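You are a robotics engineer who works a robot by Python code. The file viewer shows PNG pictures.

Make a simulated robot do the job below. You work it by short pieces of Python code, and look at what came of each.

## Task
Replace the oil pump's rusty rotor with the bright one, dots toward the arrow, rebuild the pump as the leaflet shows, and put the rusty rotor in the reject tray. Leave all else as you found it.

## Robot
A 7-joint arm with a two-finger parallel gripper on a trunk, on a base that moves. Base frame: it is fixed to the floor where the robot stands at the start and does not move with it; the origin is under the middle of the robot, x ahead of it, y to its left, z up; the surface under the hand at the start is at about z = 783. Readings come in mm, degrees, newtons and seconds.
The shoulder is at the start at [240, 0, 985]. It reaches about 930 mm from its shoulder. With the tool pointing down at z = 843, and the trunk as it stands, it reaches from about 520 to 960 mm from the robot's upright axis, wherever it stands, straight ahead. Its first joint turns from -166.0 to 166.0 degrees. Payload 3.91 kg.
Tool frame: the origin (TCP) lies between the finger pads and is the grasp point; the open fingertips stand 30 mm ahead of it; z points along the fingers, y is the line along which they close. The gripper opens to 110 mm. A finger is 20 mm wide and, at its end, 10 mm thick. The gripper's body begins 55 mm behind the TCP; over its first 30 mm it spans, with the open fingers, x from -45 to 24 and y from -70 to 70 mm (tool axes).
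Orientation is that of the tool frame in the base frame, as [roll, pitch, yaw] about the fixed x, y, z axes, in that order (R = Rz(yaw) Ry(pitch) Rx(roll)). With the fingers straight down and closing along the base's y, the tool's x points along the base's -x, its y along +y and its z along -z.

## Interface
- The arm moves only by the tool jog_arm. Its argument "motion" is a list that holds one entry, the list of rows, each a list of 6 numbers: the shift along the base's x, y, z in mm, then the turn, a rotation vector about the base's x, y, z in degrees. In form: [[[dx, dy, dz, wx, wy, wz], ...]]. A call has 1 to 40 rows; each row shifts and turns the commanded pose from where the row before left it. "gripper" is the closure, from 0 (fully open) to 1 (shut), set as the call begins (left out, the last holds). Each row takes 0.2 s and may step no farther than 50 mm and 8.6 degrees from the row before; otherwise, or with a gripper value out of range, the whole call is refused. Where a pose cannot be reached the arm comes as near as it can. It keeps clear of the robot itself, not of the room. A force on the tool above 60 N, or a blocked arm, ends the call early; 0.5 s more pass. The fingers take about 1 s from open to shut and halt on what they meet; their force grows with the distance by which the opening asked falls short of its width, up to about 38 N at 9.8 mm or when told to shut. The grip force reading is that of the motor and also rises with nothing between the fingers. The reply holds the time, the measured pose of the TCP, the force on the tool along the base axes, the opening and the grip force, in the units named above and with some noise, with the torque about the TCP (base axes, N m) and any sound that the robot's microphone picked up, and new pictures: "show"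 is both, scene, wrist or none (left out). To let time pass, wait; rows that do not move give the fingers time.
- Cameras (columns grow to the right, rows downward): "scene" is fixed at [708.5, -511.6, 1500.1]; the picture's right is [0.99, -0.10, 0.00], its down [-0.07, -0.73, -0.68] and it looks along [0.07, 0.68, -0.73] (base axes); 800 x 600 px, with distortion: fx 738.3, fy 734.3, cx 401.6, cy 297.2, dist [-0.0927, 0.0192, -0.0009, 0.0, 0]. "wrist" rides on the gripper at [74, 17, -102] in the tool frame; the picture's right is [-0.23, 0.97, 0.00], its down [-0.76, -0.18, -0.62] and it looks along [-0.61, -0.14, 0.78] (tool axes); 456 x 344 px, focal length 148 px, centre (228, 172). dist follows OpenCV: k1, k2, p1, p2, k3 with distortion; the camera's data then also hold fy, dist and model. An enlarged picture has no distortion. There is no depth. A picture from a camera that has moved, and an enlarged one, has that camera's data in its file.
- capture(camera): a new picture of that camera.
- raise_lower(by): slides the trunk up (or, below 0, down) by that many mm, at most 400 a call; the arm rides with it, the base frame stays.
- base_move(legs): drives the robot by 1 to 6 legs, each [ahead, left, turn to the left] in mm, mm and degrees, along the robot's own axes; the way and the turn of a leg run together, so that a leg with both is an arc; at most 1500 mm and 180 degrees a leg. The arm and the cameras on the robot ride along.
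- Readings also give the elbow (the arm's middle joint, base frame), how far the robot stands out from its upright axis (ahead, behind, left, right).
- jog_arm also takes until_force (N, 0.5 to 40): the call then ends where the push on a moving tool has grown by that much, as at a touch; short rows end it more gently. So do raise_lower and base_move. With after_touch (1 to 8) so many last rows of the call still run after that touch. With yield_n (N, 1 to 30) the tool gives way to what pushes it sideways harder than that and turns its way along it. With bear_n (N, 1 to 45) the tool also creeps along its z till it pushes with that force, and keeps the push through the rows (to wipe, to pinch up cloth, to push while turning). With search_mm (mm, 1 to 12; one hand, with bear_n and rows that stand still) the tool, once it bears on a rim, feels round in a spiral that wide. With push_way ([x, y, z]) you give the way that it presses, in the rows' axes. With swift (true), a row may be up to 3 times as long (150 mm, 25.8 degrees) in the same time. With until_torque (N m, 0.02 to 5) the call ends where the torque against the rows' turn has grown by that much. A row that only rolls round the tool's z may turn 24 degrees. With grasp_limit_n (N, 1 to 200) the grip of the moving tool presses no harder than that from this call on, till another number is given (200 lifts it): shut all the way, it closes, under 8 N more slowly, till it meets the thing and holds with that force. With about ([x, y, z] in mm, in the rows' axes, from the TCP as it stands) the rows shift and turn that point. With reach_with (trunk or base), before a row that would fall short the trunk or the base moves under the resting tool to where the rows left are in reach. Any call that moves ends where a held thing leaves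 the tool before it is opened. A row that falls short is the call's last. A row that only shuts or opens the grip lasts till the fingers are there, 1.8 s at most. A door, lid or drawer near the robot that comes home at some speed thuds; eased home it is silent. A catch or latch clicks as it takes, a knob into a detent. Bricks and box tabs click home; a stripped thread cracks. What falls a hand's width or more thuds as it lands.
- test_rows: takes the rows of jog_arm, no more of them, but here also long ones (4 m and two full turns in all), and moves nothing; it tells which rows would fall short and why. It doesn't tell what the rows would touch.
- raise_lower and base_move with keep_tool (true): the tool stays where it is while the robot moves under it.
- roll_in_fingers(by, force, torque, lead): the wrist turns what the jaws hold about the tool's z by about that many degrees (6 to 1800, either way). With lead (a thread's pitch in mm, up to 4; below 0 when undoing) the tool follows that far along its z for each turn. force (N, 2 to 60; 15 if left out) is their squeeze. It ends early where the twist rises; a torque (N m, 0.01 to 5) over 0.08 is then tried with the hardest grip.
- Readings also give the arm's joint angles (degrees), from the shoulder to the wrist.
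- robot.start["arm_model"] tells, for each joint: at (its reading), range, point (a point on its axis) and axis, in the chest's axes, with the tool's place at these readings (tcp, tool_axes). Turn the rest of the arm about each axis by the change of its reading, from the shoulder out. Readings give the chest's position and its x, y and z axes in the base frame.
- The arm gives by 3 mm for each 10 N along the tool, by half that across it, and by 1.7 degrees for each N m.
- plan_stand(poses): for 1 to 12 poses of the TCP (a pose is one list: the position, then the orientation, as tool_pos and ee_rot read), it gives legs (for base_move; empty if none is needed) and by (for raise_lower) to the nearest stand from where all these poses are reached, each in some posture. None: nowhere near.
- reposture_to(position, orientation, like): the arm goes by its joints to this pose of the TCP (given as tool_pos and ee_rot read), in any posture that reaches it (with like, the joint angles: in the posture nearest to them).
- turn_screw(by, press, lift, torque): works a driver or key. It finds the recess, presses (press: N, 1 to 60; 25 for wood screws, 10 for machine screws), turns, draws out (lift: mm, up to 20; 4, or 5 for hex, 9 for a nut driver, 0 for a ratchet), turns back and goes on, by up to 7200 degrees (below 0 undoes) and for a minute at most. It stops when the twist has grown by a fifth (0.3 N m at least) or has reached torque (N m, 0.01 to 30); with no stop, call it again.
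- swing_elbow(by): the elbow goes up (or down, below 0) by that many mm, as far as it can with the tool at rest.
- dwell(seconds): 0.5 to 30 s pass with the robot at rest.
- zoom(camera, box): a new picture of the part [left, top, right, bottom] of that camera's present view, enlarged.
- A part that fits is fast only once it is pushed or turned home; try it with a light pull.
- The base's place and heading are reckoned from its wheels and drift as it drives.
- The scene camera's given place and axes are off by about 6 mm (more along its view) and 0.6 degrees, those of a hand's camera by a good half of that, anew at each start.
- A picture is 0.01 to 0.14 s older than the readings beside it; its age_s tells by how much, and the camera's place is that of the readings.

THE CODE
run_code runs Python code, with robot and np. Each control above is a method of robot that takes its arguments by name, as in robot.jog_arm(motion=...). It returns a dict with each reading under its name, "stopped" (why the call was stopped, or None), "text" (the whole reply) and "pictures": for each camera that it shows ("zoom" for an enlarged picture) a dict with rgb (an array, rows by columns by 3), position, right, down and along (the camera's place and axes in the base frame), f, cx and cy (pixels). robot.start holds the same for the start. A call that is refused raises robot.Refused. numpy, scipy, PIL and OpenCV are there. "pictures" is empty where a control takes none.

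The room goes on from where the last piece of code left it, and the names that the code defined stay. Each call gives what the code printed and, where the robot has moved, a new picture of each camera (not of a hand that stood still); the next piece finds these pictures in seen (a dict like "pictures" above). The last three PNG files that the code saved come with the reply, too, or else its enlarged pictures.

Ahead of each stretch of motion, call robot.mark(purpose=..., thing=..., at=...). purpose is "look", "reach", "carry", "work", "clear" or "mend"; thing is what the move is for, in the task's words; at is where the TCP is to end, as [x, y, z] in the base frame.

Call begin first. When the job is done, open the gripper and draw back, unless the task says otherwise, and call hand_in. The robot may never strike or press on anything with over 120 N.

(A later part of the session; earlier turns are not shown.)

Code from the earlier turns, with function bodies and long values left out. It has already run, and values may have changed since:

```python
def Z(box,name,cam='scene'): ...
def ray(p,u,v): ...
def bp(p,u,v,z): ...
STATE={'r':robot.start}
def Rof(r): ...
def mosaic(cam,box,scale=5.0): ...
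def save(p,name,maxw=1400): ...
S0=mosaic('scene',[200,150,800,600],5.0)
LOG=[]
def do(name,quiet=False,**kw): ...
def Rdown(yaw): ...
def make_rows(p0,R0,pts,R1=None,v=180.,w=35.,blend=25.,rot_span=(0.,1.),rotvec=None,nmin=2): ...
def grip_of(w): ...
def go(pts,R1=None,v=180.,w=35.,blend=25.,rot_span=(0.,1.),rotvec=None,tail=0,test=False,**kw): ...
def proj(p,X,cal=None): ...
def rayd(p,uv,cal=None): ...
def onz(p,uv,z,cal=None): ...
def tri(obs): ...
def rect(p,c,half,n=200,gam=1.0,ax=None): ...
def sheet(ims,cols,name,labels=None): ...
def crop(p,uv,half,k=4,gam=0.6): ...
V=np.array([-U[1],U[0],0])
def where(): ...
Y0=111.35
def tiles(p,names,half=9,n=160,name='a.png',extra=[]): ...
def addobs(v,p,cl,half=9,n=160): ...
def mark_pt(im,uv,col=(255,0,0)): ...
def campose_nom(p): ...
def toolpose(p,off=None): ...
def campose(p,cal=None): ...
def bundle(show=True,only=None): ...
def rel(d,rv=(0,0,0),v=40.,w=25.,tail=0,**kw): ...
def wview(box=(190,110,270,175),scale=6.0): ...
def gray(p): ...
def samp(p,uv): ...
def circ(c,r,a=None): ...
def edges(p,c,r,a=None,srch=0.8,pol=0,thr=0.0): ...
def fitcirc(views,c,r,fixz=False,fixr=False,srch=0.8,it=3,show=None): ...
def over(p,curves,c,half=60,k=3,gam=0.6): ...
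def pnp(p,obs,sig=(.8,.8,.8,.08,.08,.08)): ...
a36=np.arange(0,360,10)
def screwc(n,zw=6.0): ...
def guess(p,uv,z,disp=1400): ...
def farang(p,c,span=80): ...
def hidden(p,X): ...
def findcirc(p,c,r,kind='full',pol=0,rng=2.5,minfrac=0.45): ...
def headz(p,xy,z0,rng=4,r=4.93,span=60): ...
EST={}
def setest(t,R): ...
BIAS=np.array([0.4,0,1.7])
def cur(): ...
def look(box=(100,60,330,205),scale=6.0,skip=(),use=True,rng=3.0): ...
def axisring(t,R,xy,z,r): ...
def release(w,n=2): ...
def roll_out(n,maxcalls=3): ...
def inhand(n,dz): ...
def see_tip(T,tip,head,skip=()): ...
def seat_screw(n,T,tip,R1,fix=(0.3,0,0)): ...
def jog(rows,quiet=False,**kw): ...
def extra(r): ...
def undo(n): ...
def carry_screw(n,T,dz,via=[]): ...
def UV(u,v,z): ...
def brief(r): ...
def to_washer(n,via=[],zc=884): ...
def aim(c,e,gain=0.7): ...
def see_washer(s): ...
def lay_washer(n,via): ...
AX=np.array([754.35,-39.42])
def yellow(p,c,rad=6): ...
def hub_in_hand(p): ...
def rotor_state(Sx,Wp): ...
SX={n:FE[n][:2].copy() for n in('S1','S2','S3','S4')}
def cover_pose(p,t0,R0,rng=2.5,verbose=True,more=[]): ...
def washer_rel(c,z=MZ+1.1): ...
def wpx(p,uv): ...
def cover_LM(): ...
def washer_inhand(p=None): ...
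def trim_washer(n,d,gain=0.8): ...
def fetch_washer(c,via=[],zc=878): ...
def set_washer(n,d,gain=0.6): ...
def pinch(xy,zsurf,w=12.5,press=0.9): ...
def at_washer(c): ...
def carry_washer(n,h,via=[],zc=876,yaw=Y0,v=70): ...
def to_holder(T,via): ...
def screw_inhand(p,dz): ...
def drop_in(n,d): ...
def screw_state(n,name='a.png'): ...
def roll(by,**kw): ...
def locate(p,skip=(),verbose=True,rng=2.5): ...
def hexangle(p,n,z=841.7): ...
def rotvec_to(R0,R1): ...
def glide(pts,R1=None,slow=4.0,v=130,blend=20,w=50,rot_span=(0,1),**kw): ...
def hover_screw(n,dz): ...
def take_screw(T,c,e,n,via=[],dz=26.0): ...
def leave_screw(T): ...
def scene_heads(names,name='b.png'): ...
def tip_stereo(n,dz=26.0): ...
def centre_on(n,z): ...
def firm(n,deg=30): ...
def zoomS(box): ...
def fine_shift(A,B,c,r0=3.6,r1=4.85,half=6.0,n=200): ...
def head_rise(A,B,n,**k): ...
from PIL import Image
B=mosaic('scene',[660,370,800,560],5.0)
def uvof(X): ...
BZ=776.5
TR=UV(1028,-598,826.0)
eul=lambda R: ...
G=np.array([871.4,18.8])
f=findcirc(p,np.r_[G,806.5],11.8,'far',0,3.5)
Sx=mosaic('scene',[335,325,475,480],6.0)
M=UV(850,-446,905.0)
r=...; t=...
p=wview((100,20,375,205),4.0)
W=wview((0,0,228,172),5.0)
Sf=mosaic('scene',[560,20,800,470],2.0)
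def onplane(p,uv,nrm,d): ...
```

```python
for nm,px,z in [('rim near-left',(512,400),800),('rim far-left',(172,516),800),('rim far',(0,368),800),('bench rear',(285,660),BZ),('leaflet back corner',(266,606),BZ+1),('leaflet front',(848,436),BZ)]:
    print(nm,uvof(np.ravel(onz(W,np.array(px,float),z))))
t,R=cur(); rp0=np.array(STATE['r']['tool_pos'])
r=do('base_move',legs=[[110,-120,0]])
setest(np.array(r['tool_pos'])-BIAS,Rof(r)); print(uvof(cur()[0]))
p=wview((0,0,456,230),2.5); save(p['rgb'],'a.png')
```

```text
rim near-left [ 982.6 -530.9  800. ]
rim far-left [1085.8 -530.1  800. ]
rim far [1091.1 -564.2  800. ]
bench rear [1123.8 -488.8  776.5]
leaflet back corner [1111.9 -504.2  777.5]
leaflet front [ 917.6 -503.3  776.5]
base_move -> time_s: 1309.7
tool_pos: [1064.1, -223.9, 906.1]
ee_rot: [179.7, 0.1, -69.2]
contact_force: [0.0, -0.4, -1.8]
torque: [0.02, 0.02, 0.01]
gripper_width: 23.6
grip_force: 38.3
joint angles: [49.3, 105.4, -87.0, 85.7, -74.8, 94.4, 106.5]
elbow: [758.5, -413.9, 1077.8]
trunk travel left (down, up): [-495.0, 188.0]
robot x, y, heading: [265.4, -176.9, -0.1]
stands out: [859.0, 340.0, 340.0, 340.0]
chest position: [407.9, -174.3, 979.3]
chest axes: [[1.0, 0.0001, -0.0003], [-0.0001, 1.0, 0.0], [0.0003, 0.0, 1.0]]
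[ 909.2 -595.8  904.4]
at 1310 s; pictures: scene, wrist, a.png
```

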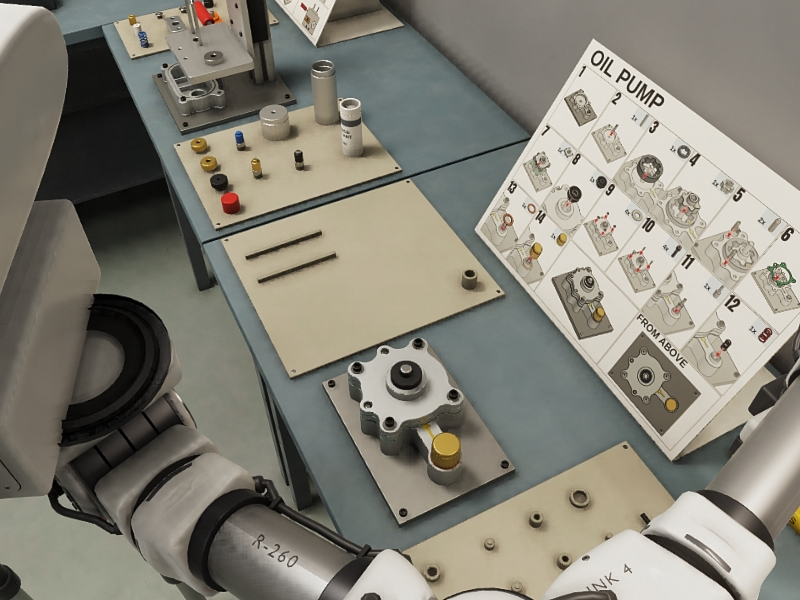

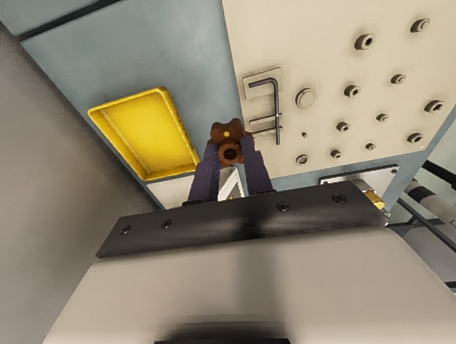

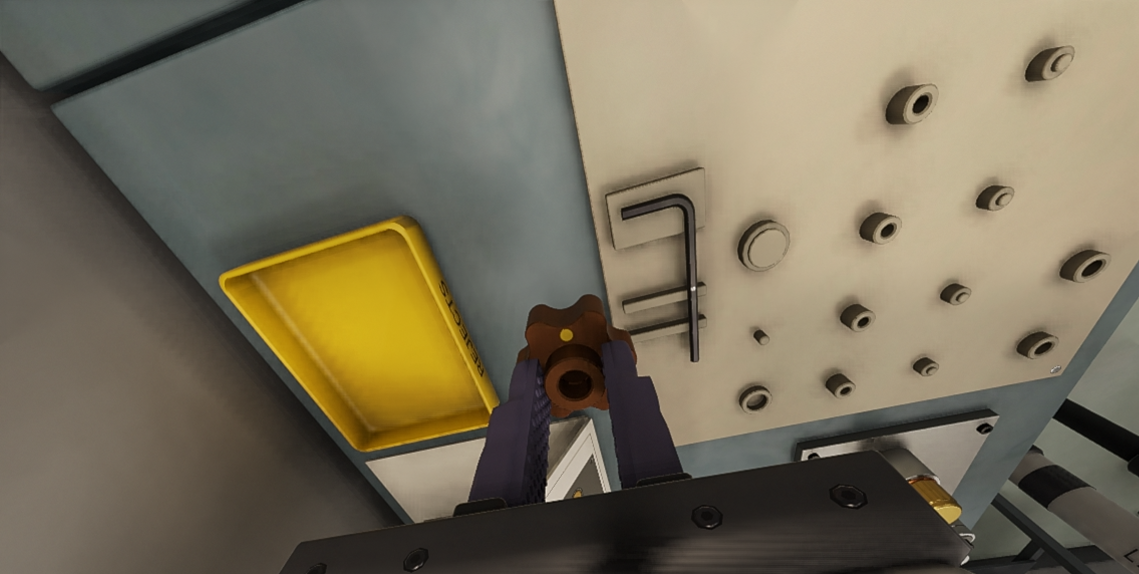

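```python
Sx=scene_heads(['S1','S2','S3','S4'])
for k in SX: print(k,head_rise(S0,Sx,k))
for nm,px,z in [('near-right',(408,217),800),('far-right',(219,277),800),('far-left',(362,451),800),('near-left',(487,418),800),('bench rear',(52,105),BZ),('bench rear 2',(380,480),BZ)]:
    print(nm,uvof(np.ravel(onz(p,np.array(px,float),z))))
for nm,px,z in [('housing far corner',(615,600),985),('housing far corner',(615,600),1000),('plate near',(397,755),962),('wrist drum',(668,400),1130)]:
    print(nm,uvof(np.ravel(onz(Sf,np.array(px,float),z))))
save(Sx['rgb'],'a.png')
go([UV(1026,-598,905.0),UV(1026,-598,826.0)],Rdown(Y0-180),v=100,blend=25,test=True)
```

```text
S1 head z now (np.float64(841.8), np.float32(1.16)) at first (np.float64(841.9), np.float32(1.09)) hex now 7 at first 20
S2 head z now (np.float64(841.85), np.float32(1.12)) at first (np.float64(841.9), np.float32(1.01)) hex now 6 at first 20
S3 head z now (np.float64(841.8), np.float32(1.16)) at first (np.float64(841.85), np.float32(1.15)) hex now 1 at first 23
S4 head z now (np.float64(841.7), np.float32(1.23)) at first (np.float64(841.85), np.float32(1.12)) hex now 47 at first 20
S1 -0.064
S2 -0.041
S3 -0.014
S4 -0.078
near-right [ 976.4 -659.   800. ]
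far-right [1087.2 -657.8  800. ]
far-left [1086.1 -529.5  800. ]
near-left [ 985.2 -535.1  800. ]
bench rear [1121.1 -737.8  776.5]
bench rear 2 [1112.6 -478.8  776.5]
housing far corner [ 924.5 -454.8  985. ]
housing far corner [ 911.1 -462.8 1000. ]
plate near [ 796.  -468.1  962. ]
wrist drum [ 882.2 -465.2 1130. ]
12 every row is in reach
at 1310 s; pictures: scene, wrist, b.png, a.png
```

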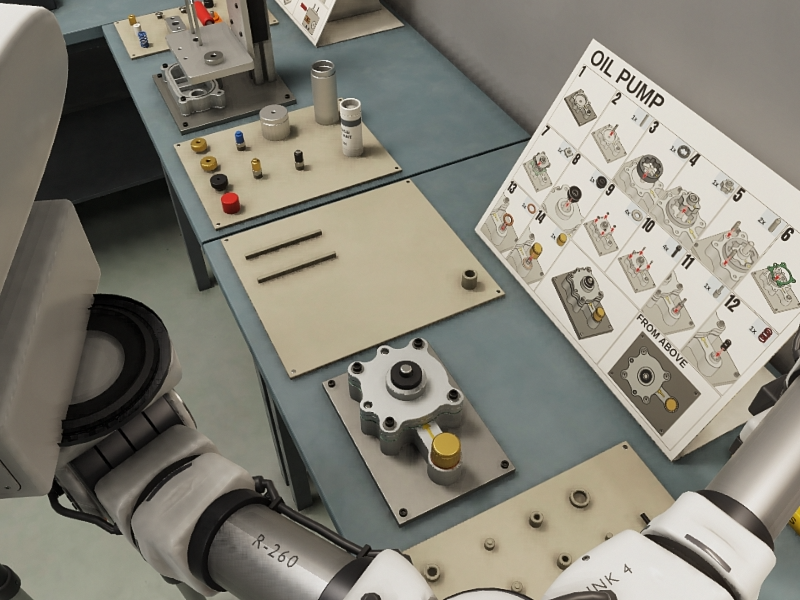

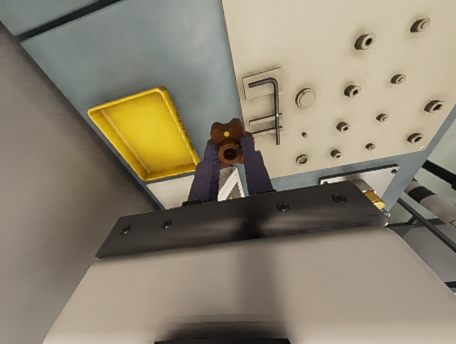

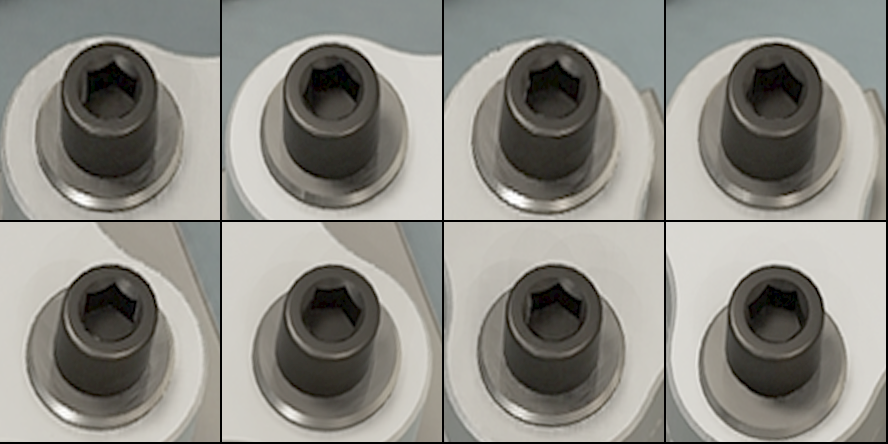

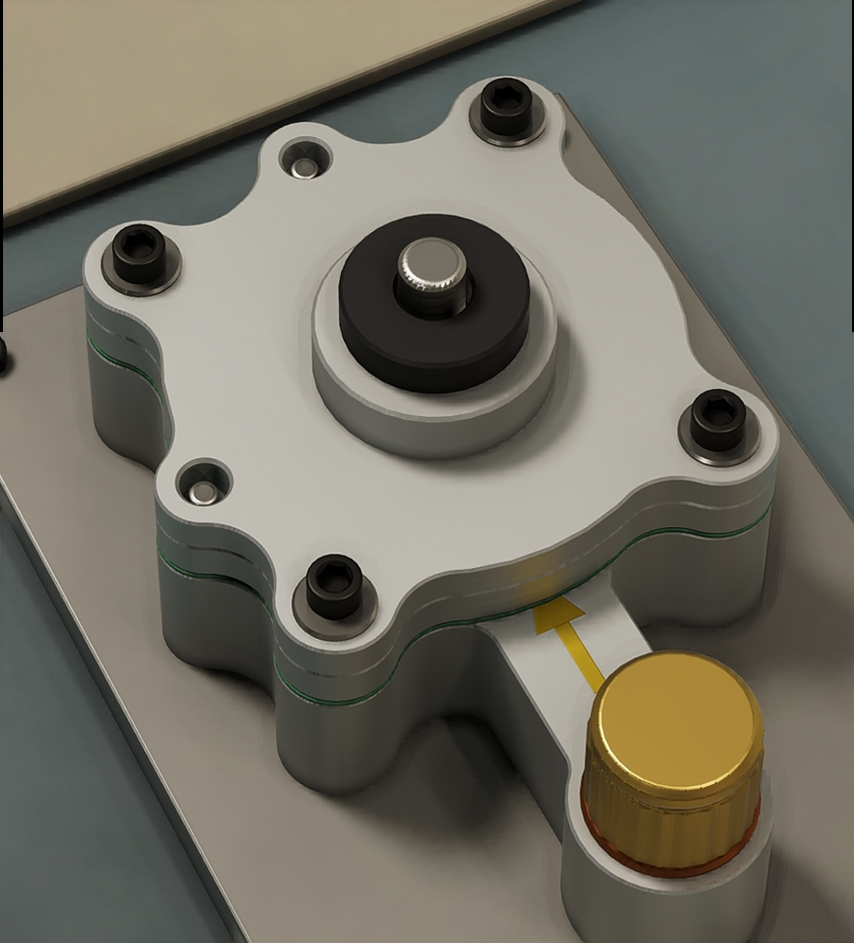

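```python
for i,(nm,kw,tx) in enumerate(LOG):
    if nm=='roll_in_fingers' or 'until_torque' in kw:
        L=dict(l.split(': ',1) for l in tx.split('\n') if ': ' in l)
        k2={k:v for k,v in kw.items() if k!='motion'}
        if 'motion' in kw: k2['deg']=round(float(np.array(kw['motion'][0])[:,5].sum()),1)
        print(i,nm,k2,'|',L.get('time_s'),L.get('tool_pos'),'T',L.get('torque'),'w',L.get('gripper_width'),[ (k,v) for k,v in L.items() if k in('fingers rolled','strokes','stopped','sound','heard')])
```

```text
14 jog_arm {'until_torque': 0.3, 'deg': 30.0} | 28.9 [775.7, 14.6, 869.1] T [0.03, 0.03, -0.05] w 8.7 []
15 roll_in_fingers {'by': -1080, 'force': 15, 'lead': -1.0} | 101.8 [774.3, 15.1, 872.9] T [0.0, -0.03, -0.01] w 16.0 [('fingers rolled', '-980.0'), ('strokes', '6')]
17 roll_in_fingers {'by': -1800, 'force': 15, 'lead': -1.0} | 142.0 [774.0, 14.1, 876.5] T [0.01, -0.03, 0.0] w 9.0 [('fingers rolled', '-540.0'), ('strokes', '4'), ('stopped', 'it has come off its thread and is still held')]
24 roll_in_fingers {'by': -1800, 'force': 20, 'torque': 0.5, 'lead': -1.0} | 219.9 [732.3, -86.4, 869.4] T [-0.01, -0.01, 0.01] w 16.8 [('fingers rolled', '-640.0'), ('strokes', '8')]
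25 roll_in_fingers {'by': -1800, 'force': 20, 'lead': -1.0} | 286.4 [731.3, -88.0, 877.1] T [0.02, -0.05, -0.02] w 8.6 [('fingers rolled', '-900.0'), ('strokes', '6'), ('stopped', 'it has come off its thread and is still held')]
31 roll_in_fingers {'by': -1800, 'force': 20, 'lead': -1.0} | 363.1 [803.2, -59.2, 870.7] T [0.04, 0.04, 0.02] w 16.6 [('fingers rolled', '-820.0'), ('strokes', '8')]
32 roll_in_fingers {'by': -1800, 'force': 20, 'lead': -1.0} | 414.5 [803.1, -60.3, 876.8] T [0.02, 0.02, -0.01] w 8.7 [('fingers rolled', '-720.0'), ('strokes', '5'), ('stopped', 'it has come off its thread and is still held')]
38 roll_in_fingers {'by': -1800, 'force': 20, 'lead': -1.0} | 489.4 [703.7, -13.1, 871.5] T [-0.02, -0.01, 0.07] w 16.1 [('fingers rolled', '-840.0'), ('strokes', '6')]
39 roll_in_fingers {'by': -1800, 'force': 20, 'lead': -1.0} | 541.8 [703.1, -12.9, 879.9] T [0.03, 0.0, 0.02] w 8.7 [('fingers rolled', '-730.0'), ('strokes', '5'), ('stopped', 'it has come off its thread and is still held')]
157 roll_in_fingers {'by': 720, 'lead': 1.0, 'force': 20, 'torque': 0.5} | 813.7 [774.1, 14.8, 870.0] T [0.0, -0.03, 0.0] w 16.6 [('fingers rolled', '720.0'), ('strokes', '5')]
159 roll_in_fingers {'by': 1080, 'lead': 1.0, 'force': 20, 'torque': 0.5} | 867.0 [775.0, 14.9, 871.5] T [-0.01, 0.03, -0.02] w 16.5 [('fingers rolled', '690.0'), ('strokes', '6'), ('stopped', 'it turns too hard, or the strokes slip, at about 0.11 N m')]
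162 jog_arm {'until_torque': 0.35, 'deg': -30.0} | 871.9 [774.1, 15.5, 868.5] T [0.0, -0.01, 0.08] w 8.7 []
173 roll_in_fingers {'by': 1080, 'lead': 1.0, 'force': 20, 'torque': 0.5} | 955.2 [731.8, -86.5, 872.2] T [0.04, -0.02, 0.01] w 15.7 [('fingers rolled', '980.0'), ('strokes', '7')]
175 roll_in_fingers {'by': 900, 'lead': 1.0, 'force': 38, 'torque': 0.5} | 999.6 [733.1, -87.3, 871.3] T [-0.02, -0.02, 0.01] w 15.2 [('fingers rolled', '434.0'), ('strokes', '5'), ('stopped', 'it turns too hard, or the strokes slip, at about 0.15 N m')]
178 jog_arm {'until_torque': 0.35, 'deg': -30.0} | 1004.4 [733.1, -86.6, 868.7] T [-0.05, 0.09, 0.04] w 8.7 []
179 jog_arm {'until_torque': 0.35, 'deg': -15.0} | 1016.6 [733.1, -86.5, 868.6] T [0.01, -0.04, 0.1] w 8.7 []
180 jog_arm {'until_torque': 0.35, 'deg': -15.0} | 1018.8 [733.2, -86.4, 868.6] T [0.0, 0.03, 0.07] w 8.9 []
181 jog_arm {'until_torque': 0.35, 'deg': -15.0} | 1021.0 [733.5, -86.3, 868.6] T [0.0, -0.09, 0.08] w 8.2 []
190 roll_in_fingers {'by': 1080, 'lead': 1.0, 'force': 20, 'torque': 0.5} | 1099.5 [703.9, -11.8, 870.4] T [-0.02, 0.01, -0.01] w 16.5 [('fingers rolled', '1080.0'), ('strokes', '7')]
192 roll_in_fingers {'by': 900, 'lead': 1.0, 'force': 38, 'torque': 0.5} | 1145.5 [703.7, -12.0, 869.3] T [-0.01, -0.03, 0.02] w 15.6 [('fingers rolled', '424.0'), ('strokes', '5'), ('stopped', 'it turns too hard, or the strokes slip, at about 0.16 N m')]
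195 jog_arm {'until_torque': 0.35, 'deg': -75.0} | 1153.5 [703.3, -12.2, 869.3] T [-0.04, 0.03, 0.08] w 8.7 []
196 jog_arm {'until_torque': 0.35, 'deg': -20.0} | 1155.6 [703.2, -12.3, 869.3] T [0.01, 0.1, 0.02] w 8.8 []
205 roll_in_fingers {'by': 1080, 'lead': 1.0, 'force': 20, 'torque': 0.5} | 1236.5 [802.2, -59.4, 870.3] T [0.02, 0.03, -0.01] w 15.4 [('fingers rolled', '1080.0'), ('strokes', '7')]
206 roll_in_fingers {'by': 900, 'lead': 1.0, 'force': 38, 'torque': 0.5} | 1268.6 [802.6, -59.6, 869.7] T [0.01, 0.04, 0.01] w 15.9 [('fingers rolled', '340.0'), ('strokes', '4'), ('stopped', 'it turns too hard, or the strokes slip, at about 0.13 N m')]
209 jog_arm {'until_torque': 0.35, 'deg': -80.0} | 1278.5 [803.2, -59.4, 869.1] T [-0.06, 0.07, 0.06] w 9.0 []
210 jog_arm {'until_torque': 0.35, 'deg': -20.0} | 1280.8 [803.2, -59.0, 869.0] T [0.02, -0.02, 0.02] w 8.2 []
216 jog_arm {'until_torque': 0.35, 'deg': -80.0} | 1297.2 [774.1, 15.5, 868.2] T [-0.01, -0.02, 0.09] w 8.5 []
at 1310 s; pictures: none, as the robot has not moved
```

```python
P=UV(1025,-597,830.0)
robot.mark(purpose='carry',thing='rusty rotor (into the reject tray)',at=[float(P[0]),float(P[1]),830.0])
r=go([[P[0],P[1],895],[P[0],P[1],842]],Rdown(Y0-180),v=90,blend=25)
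if not r['stopped']:
    r=rel([0,0,-20],v=14,until_force=3)
p=wview((60,20,400,230),3.5); save(p['rgb'],'a.png'); print(uvof(cur()[0]))
```

```text
t 1312.6 pos [1171.9, -182.8, 843.9] rot [-180.0, -0.1, -68.7] F [-0.3, 1.6, -1.9] T [-0.02, 0.0, -0.02] w 23.6 gf 38.3 j7 96 elb [838, -314, 1033] 
t 1314.6 pos [1173.3, -183.4, 833.1] rot [179.9, -0.1, -68.7] F [0.6, -0.6, -1.4] T [0.0, 0.0, 0.02] w 23.6 gf 38.0 j7 96 elb [835, -315, 1027] stopped in row 7: the force on the tool changed by as much as was asked; the commanded pose now lies on the row's line, as far along as the tool got
[1025.  -597.   831.4]
at 1315 s; pictures: scene, wrist, a.png
```

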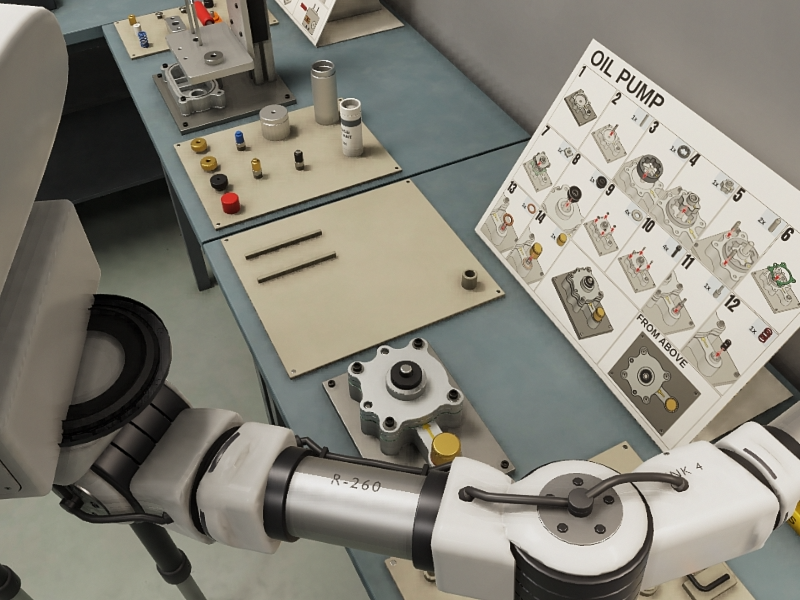

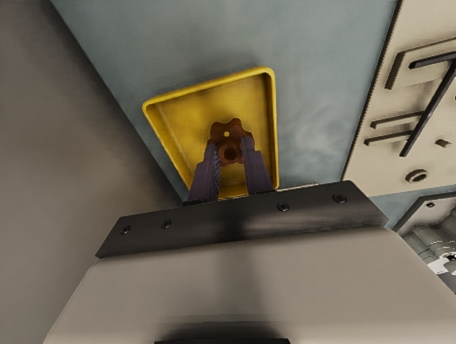

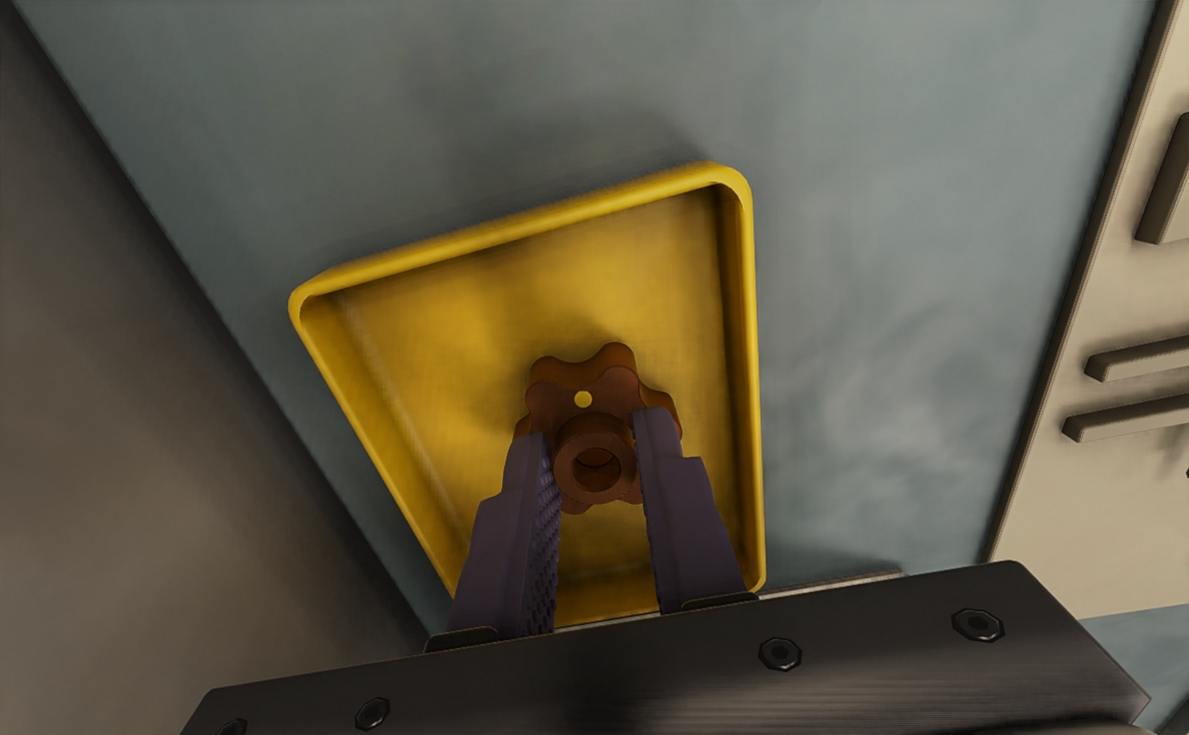

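```python
E=UV(905,-600,945.0)
robot.mark(purpose='clear',thing='rusty rotor (in the reject tray)',at=[float(E[0]),float(E[1]),945.0])
release(38,1); t,R=cur()
r=jog([[0,0,3,0,0,0],[0,0,7,0,0,0],[0,0,12,0,0,0],[0,0,16,0,0,0]],quiet=True); t,R=cur()
r=go([[t[0],t[1],905],E],v=120,blend=25,tail=2,gripper=0.0)
p=wview((40,20,400,230),3.5); save(p['rgb'],'a.png')
r=robot.capture(camera='scene'); now=r['pictures']['scene']['rgb']; first=robot.start['pictures']['scene']['rgb']
Image.fromarray(np.hstack([first,now])).save('b.png')
Sx=mosaic('scene',[335,325,475,480],6.0); h=min(S0['rgb'].shape[0],Sx['rgb'].shape[0])
sheet([rect(q,np.r_[AX[:2],834.6]+[8,-15,0],95,640,0.9) for q in (S0,Sx)],2,'c.png')
```

```text
t 1318.8 pos [1061.6, -228.9, 946.6] rot [179.9, 0.0, -68.5] F [0.2, 0.1, -1.3] T [-0.03, 0.0, 0.03] w 109.2 gf 0.0 j7 105 elb [755, -412, 1100] mean force: [-0.45, -0.4, -0.07]
at 1319 s; pictures: scene, wrist, a.png, b.png, c.png
```

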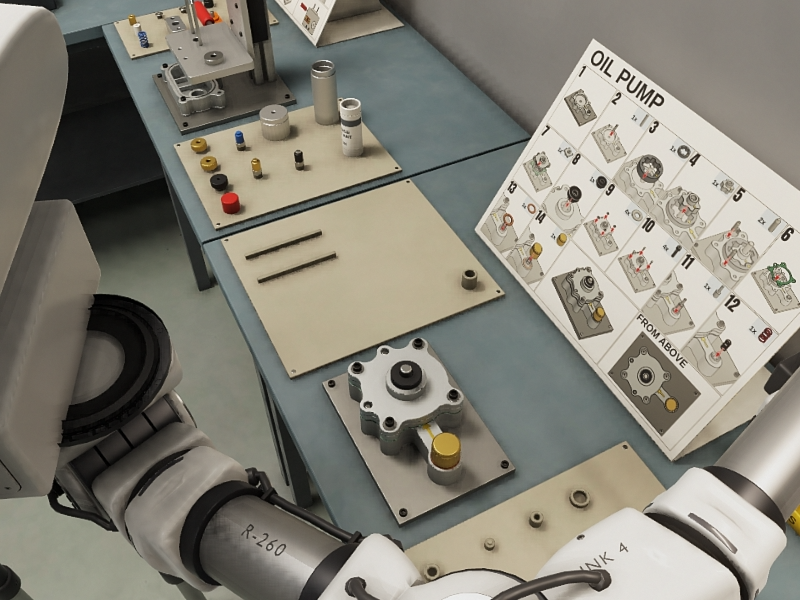

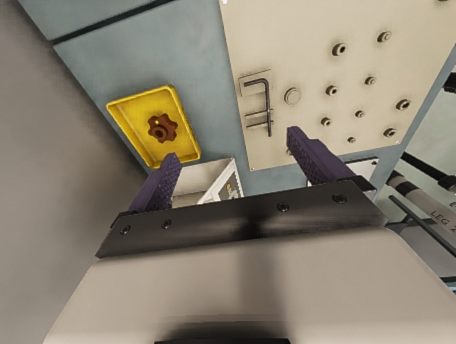

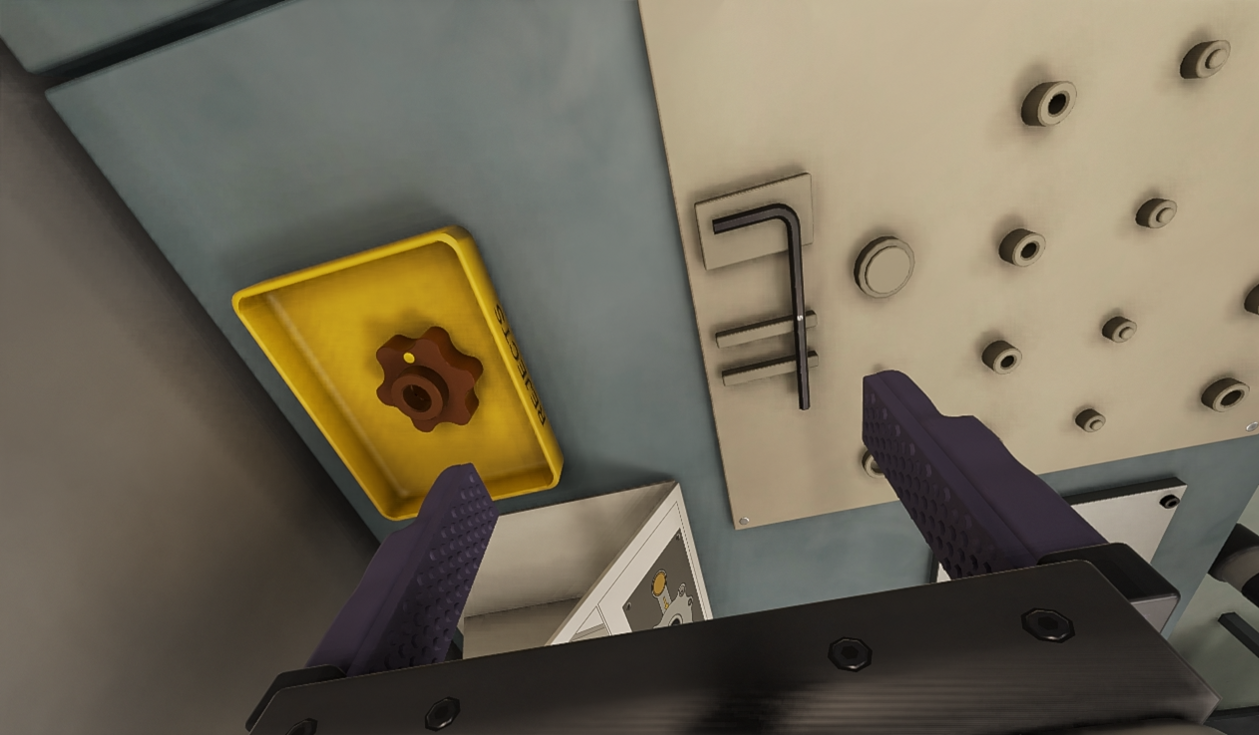

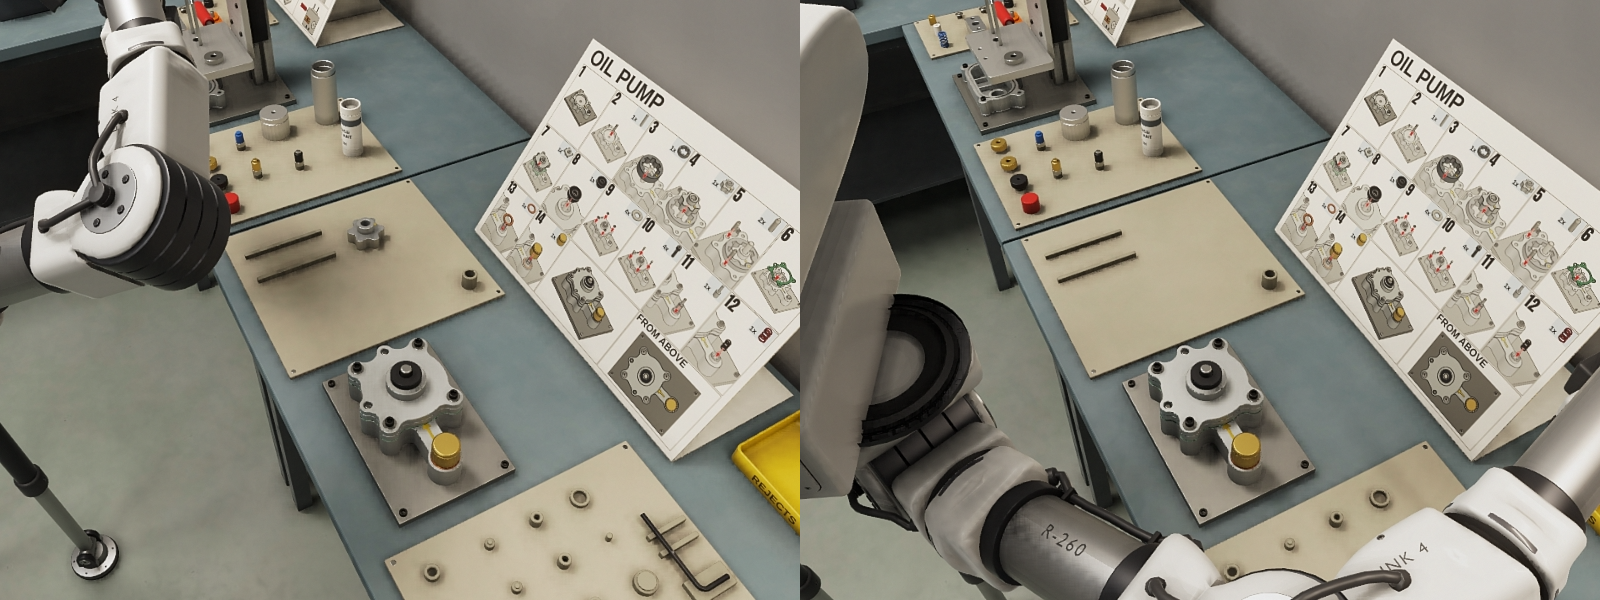

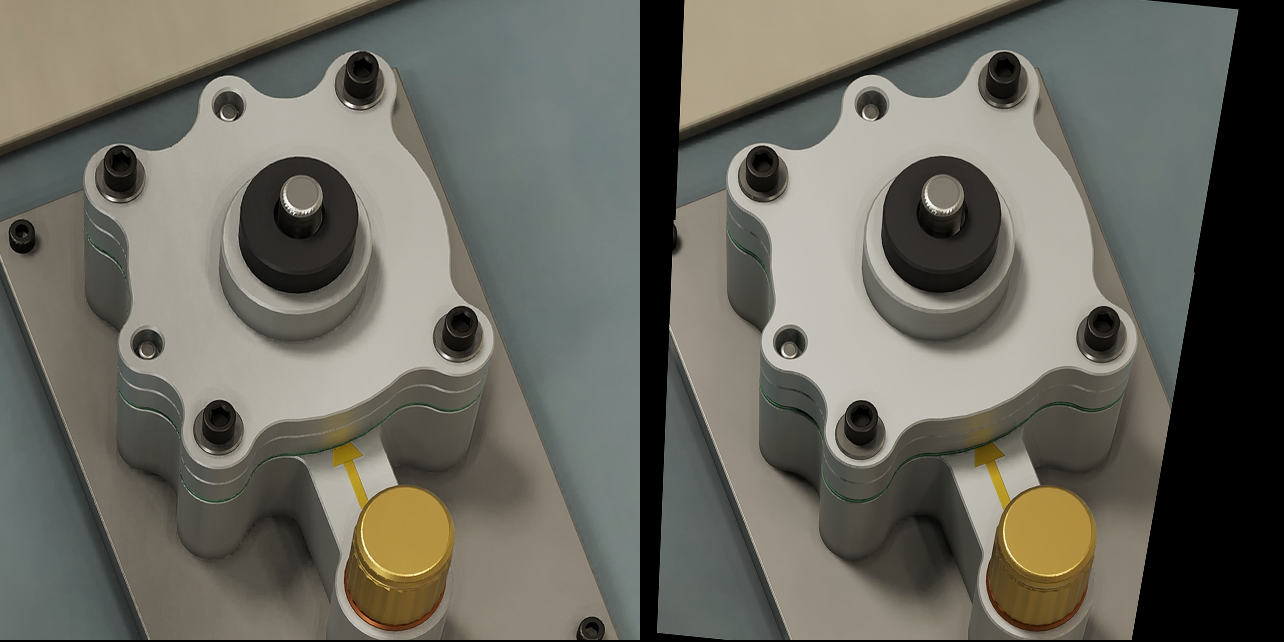

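Request:
hand_in()

```text
Handed in.
```

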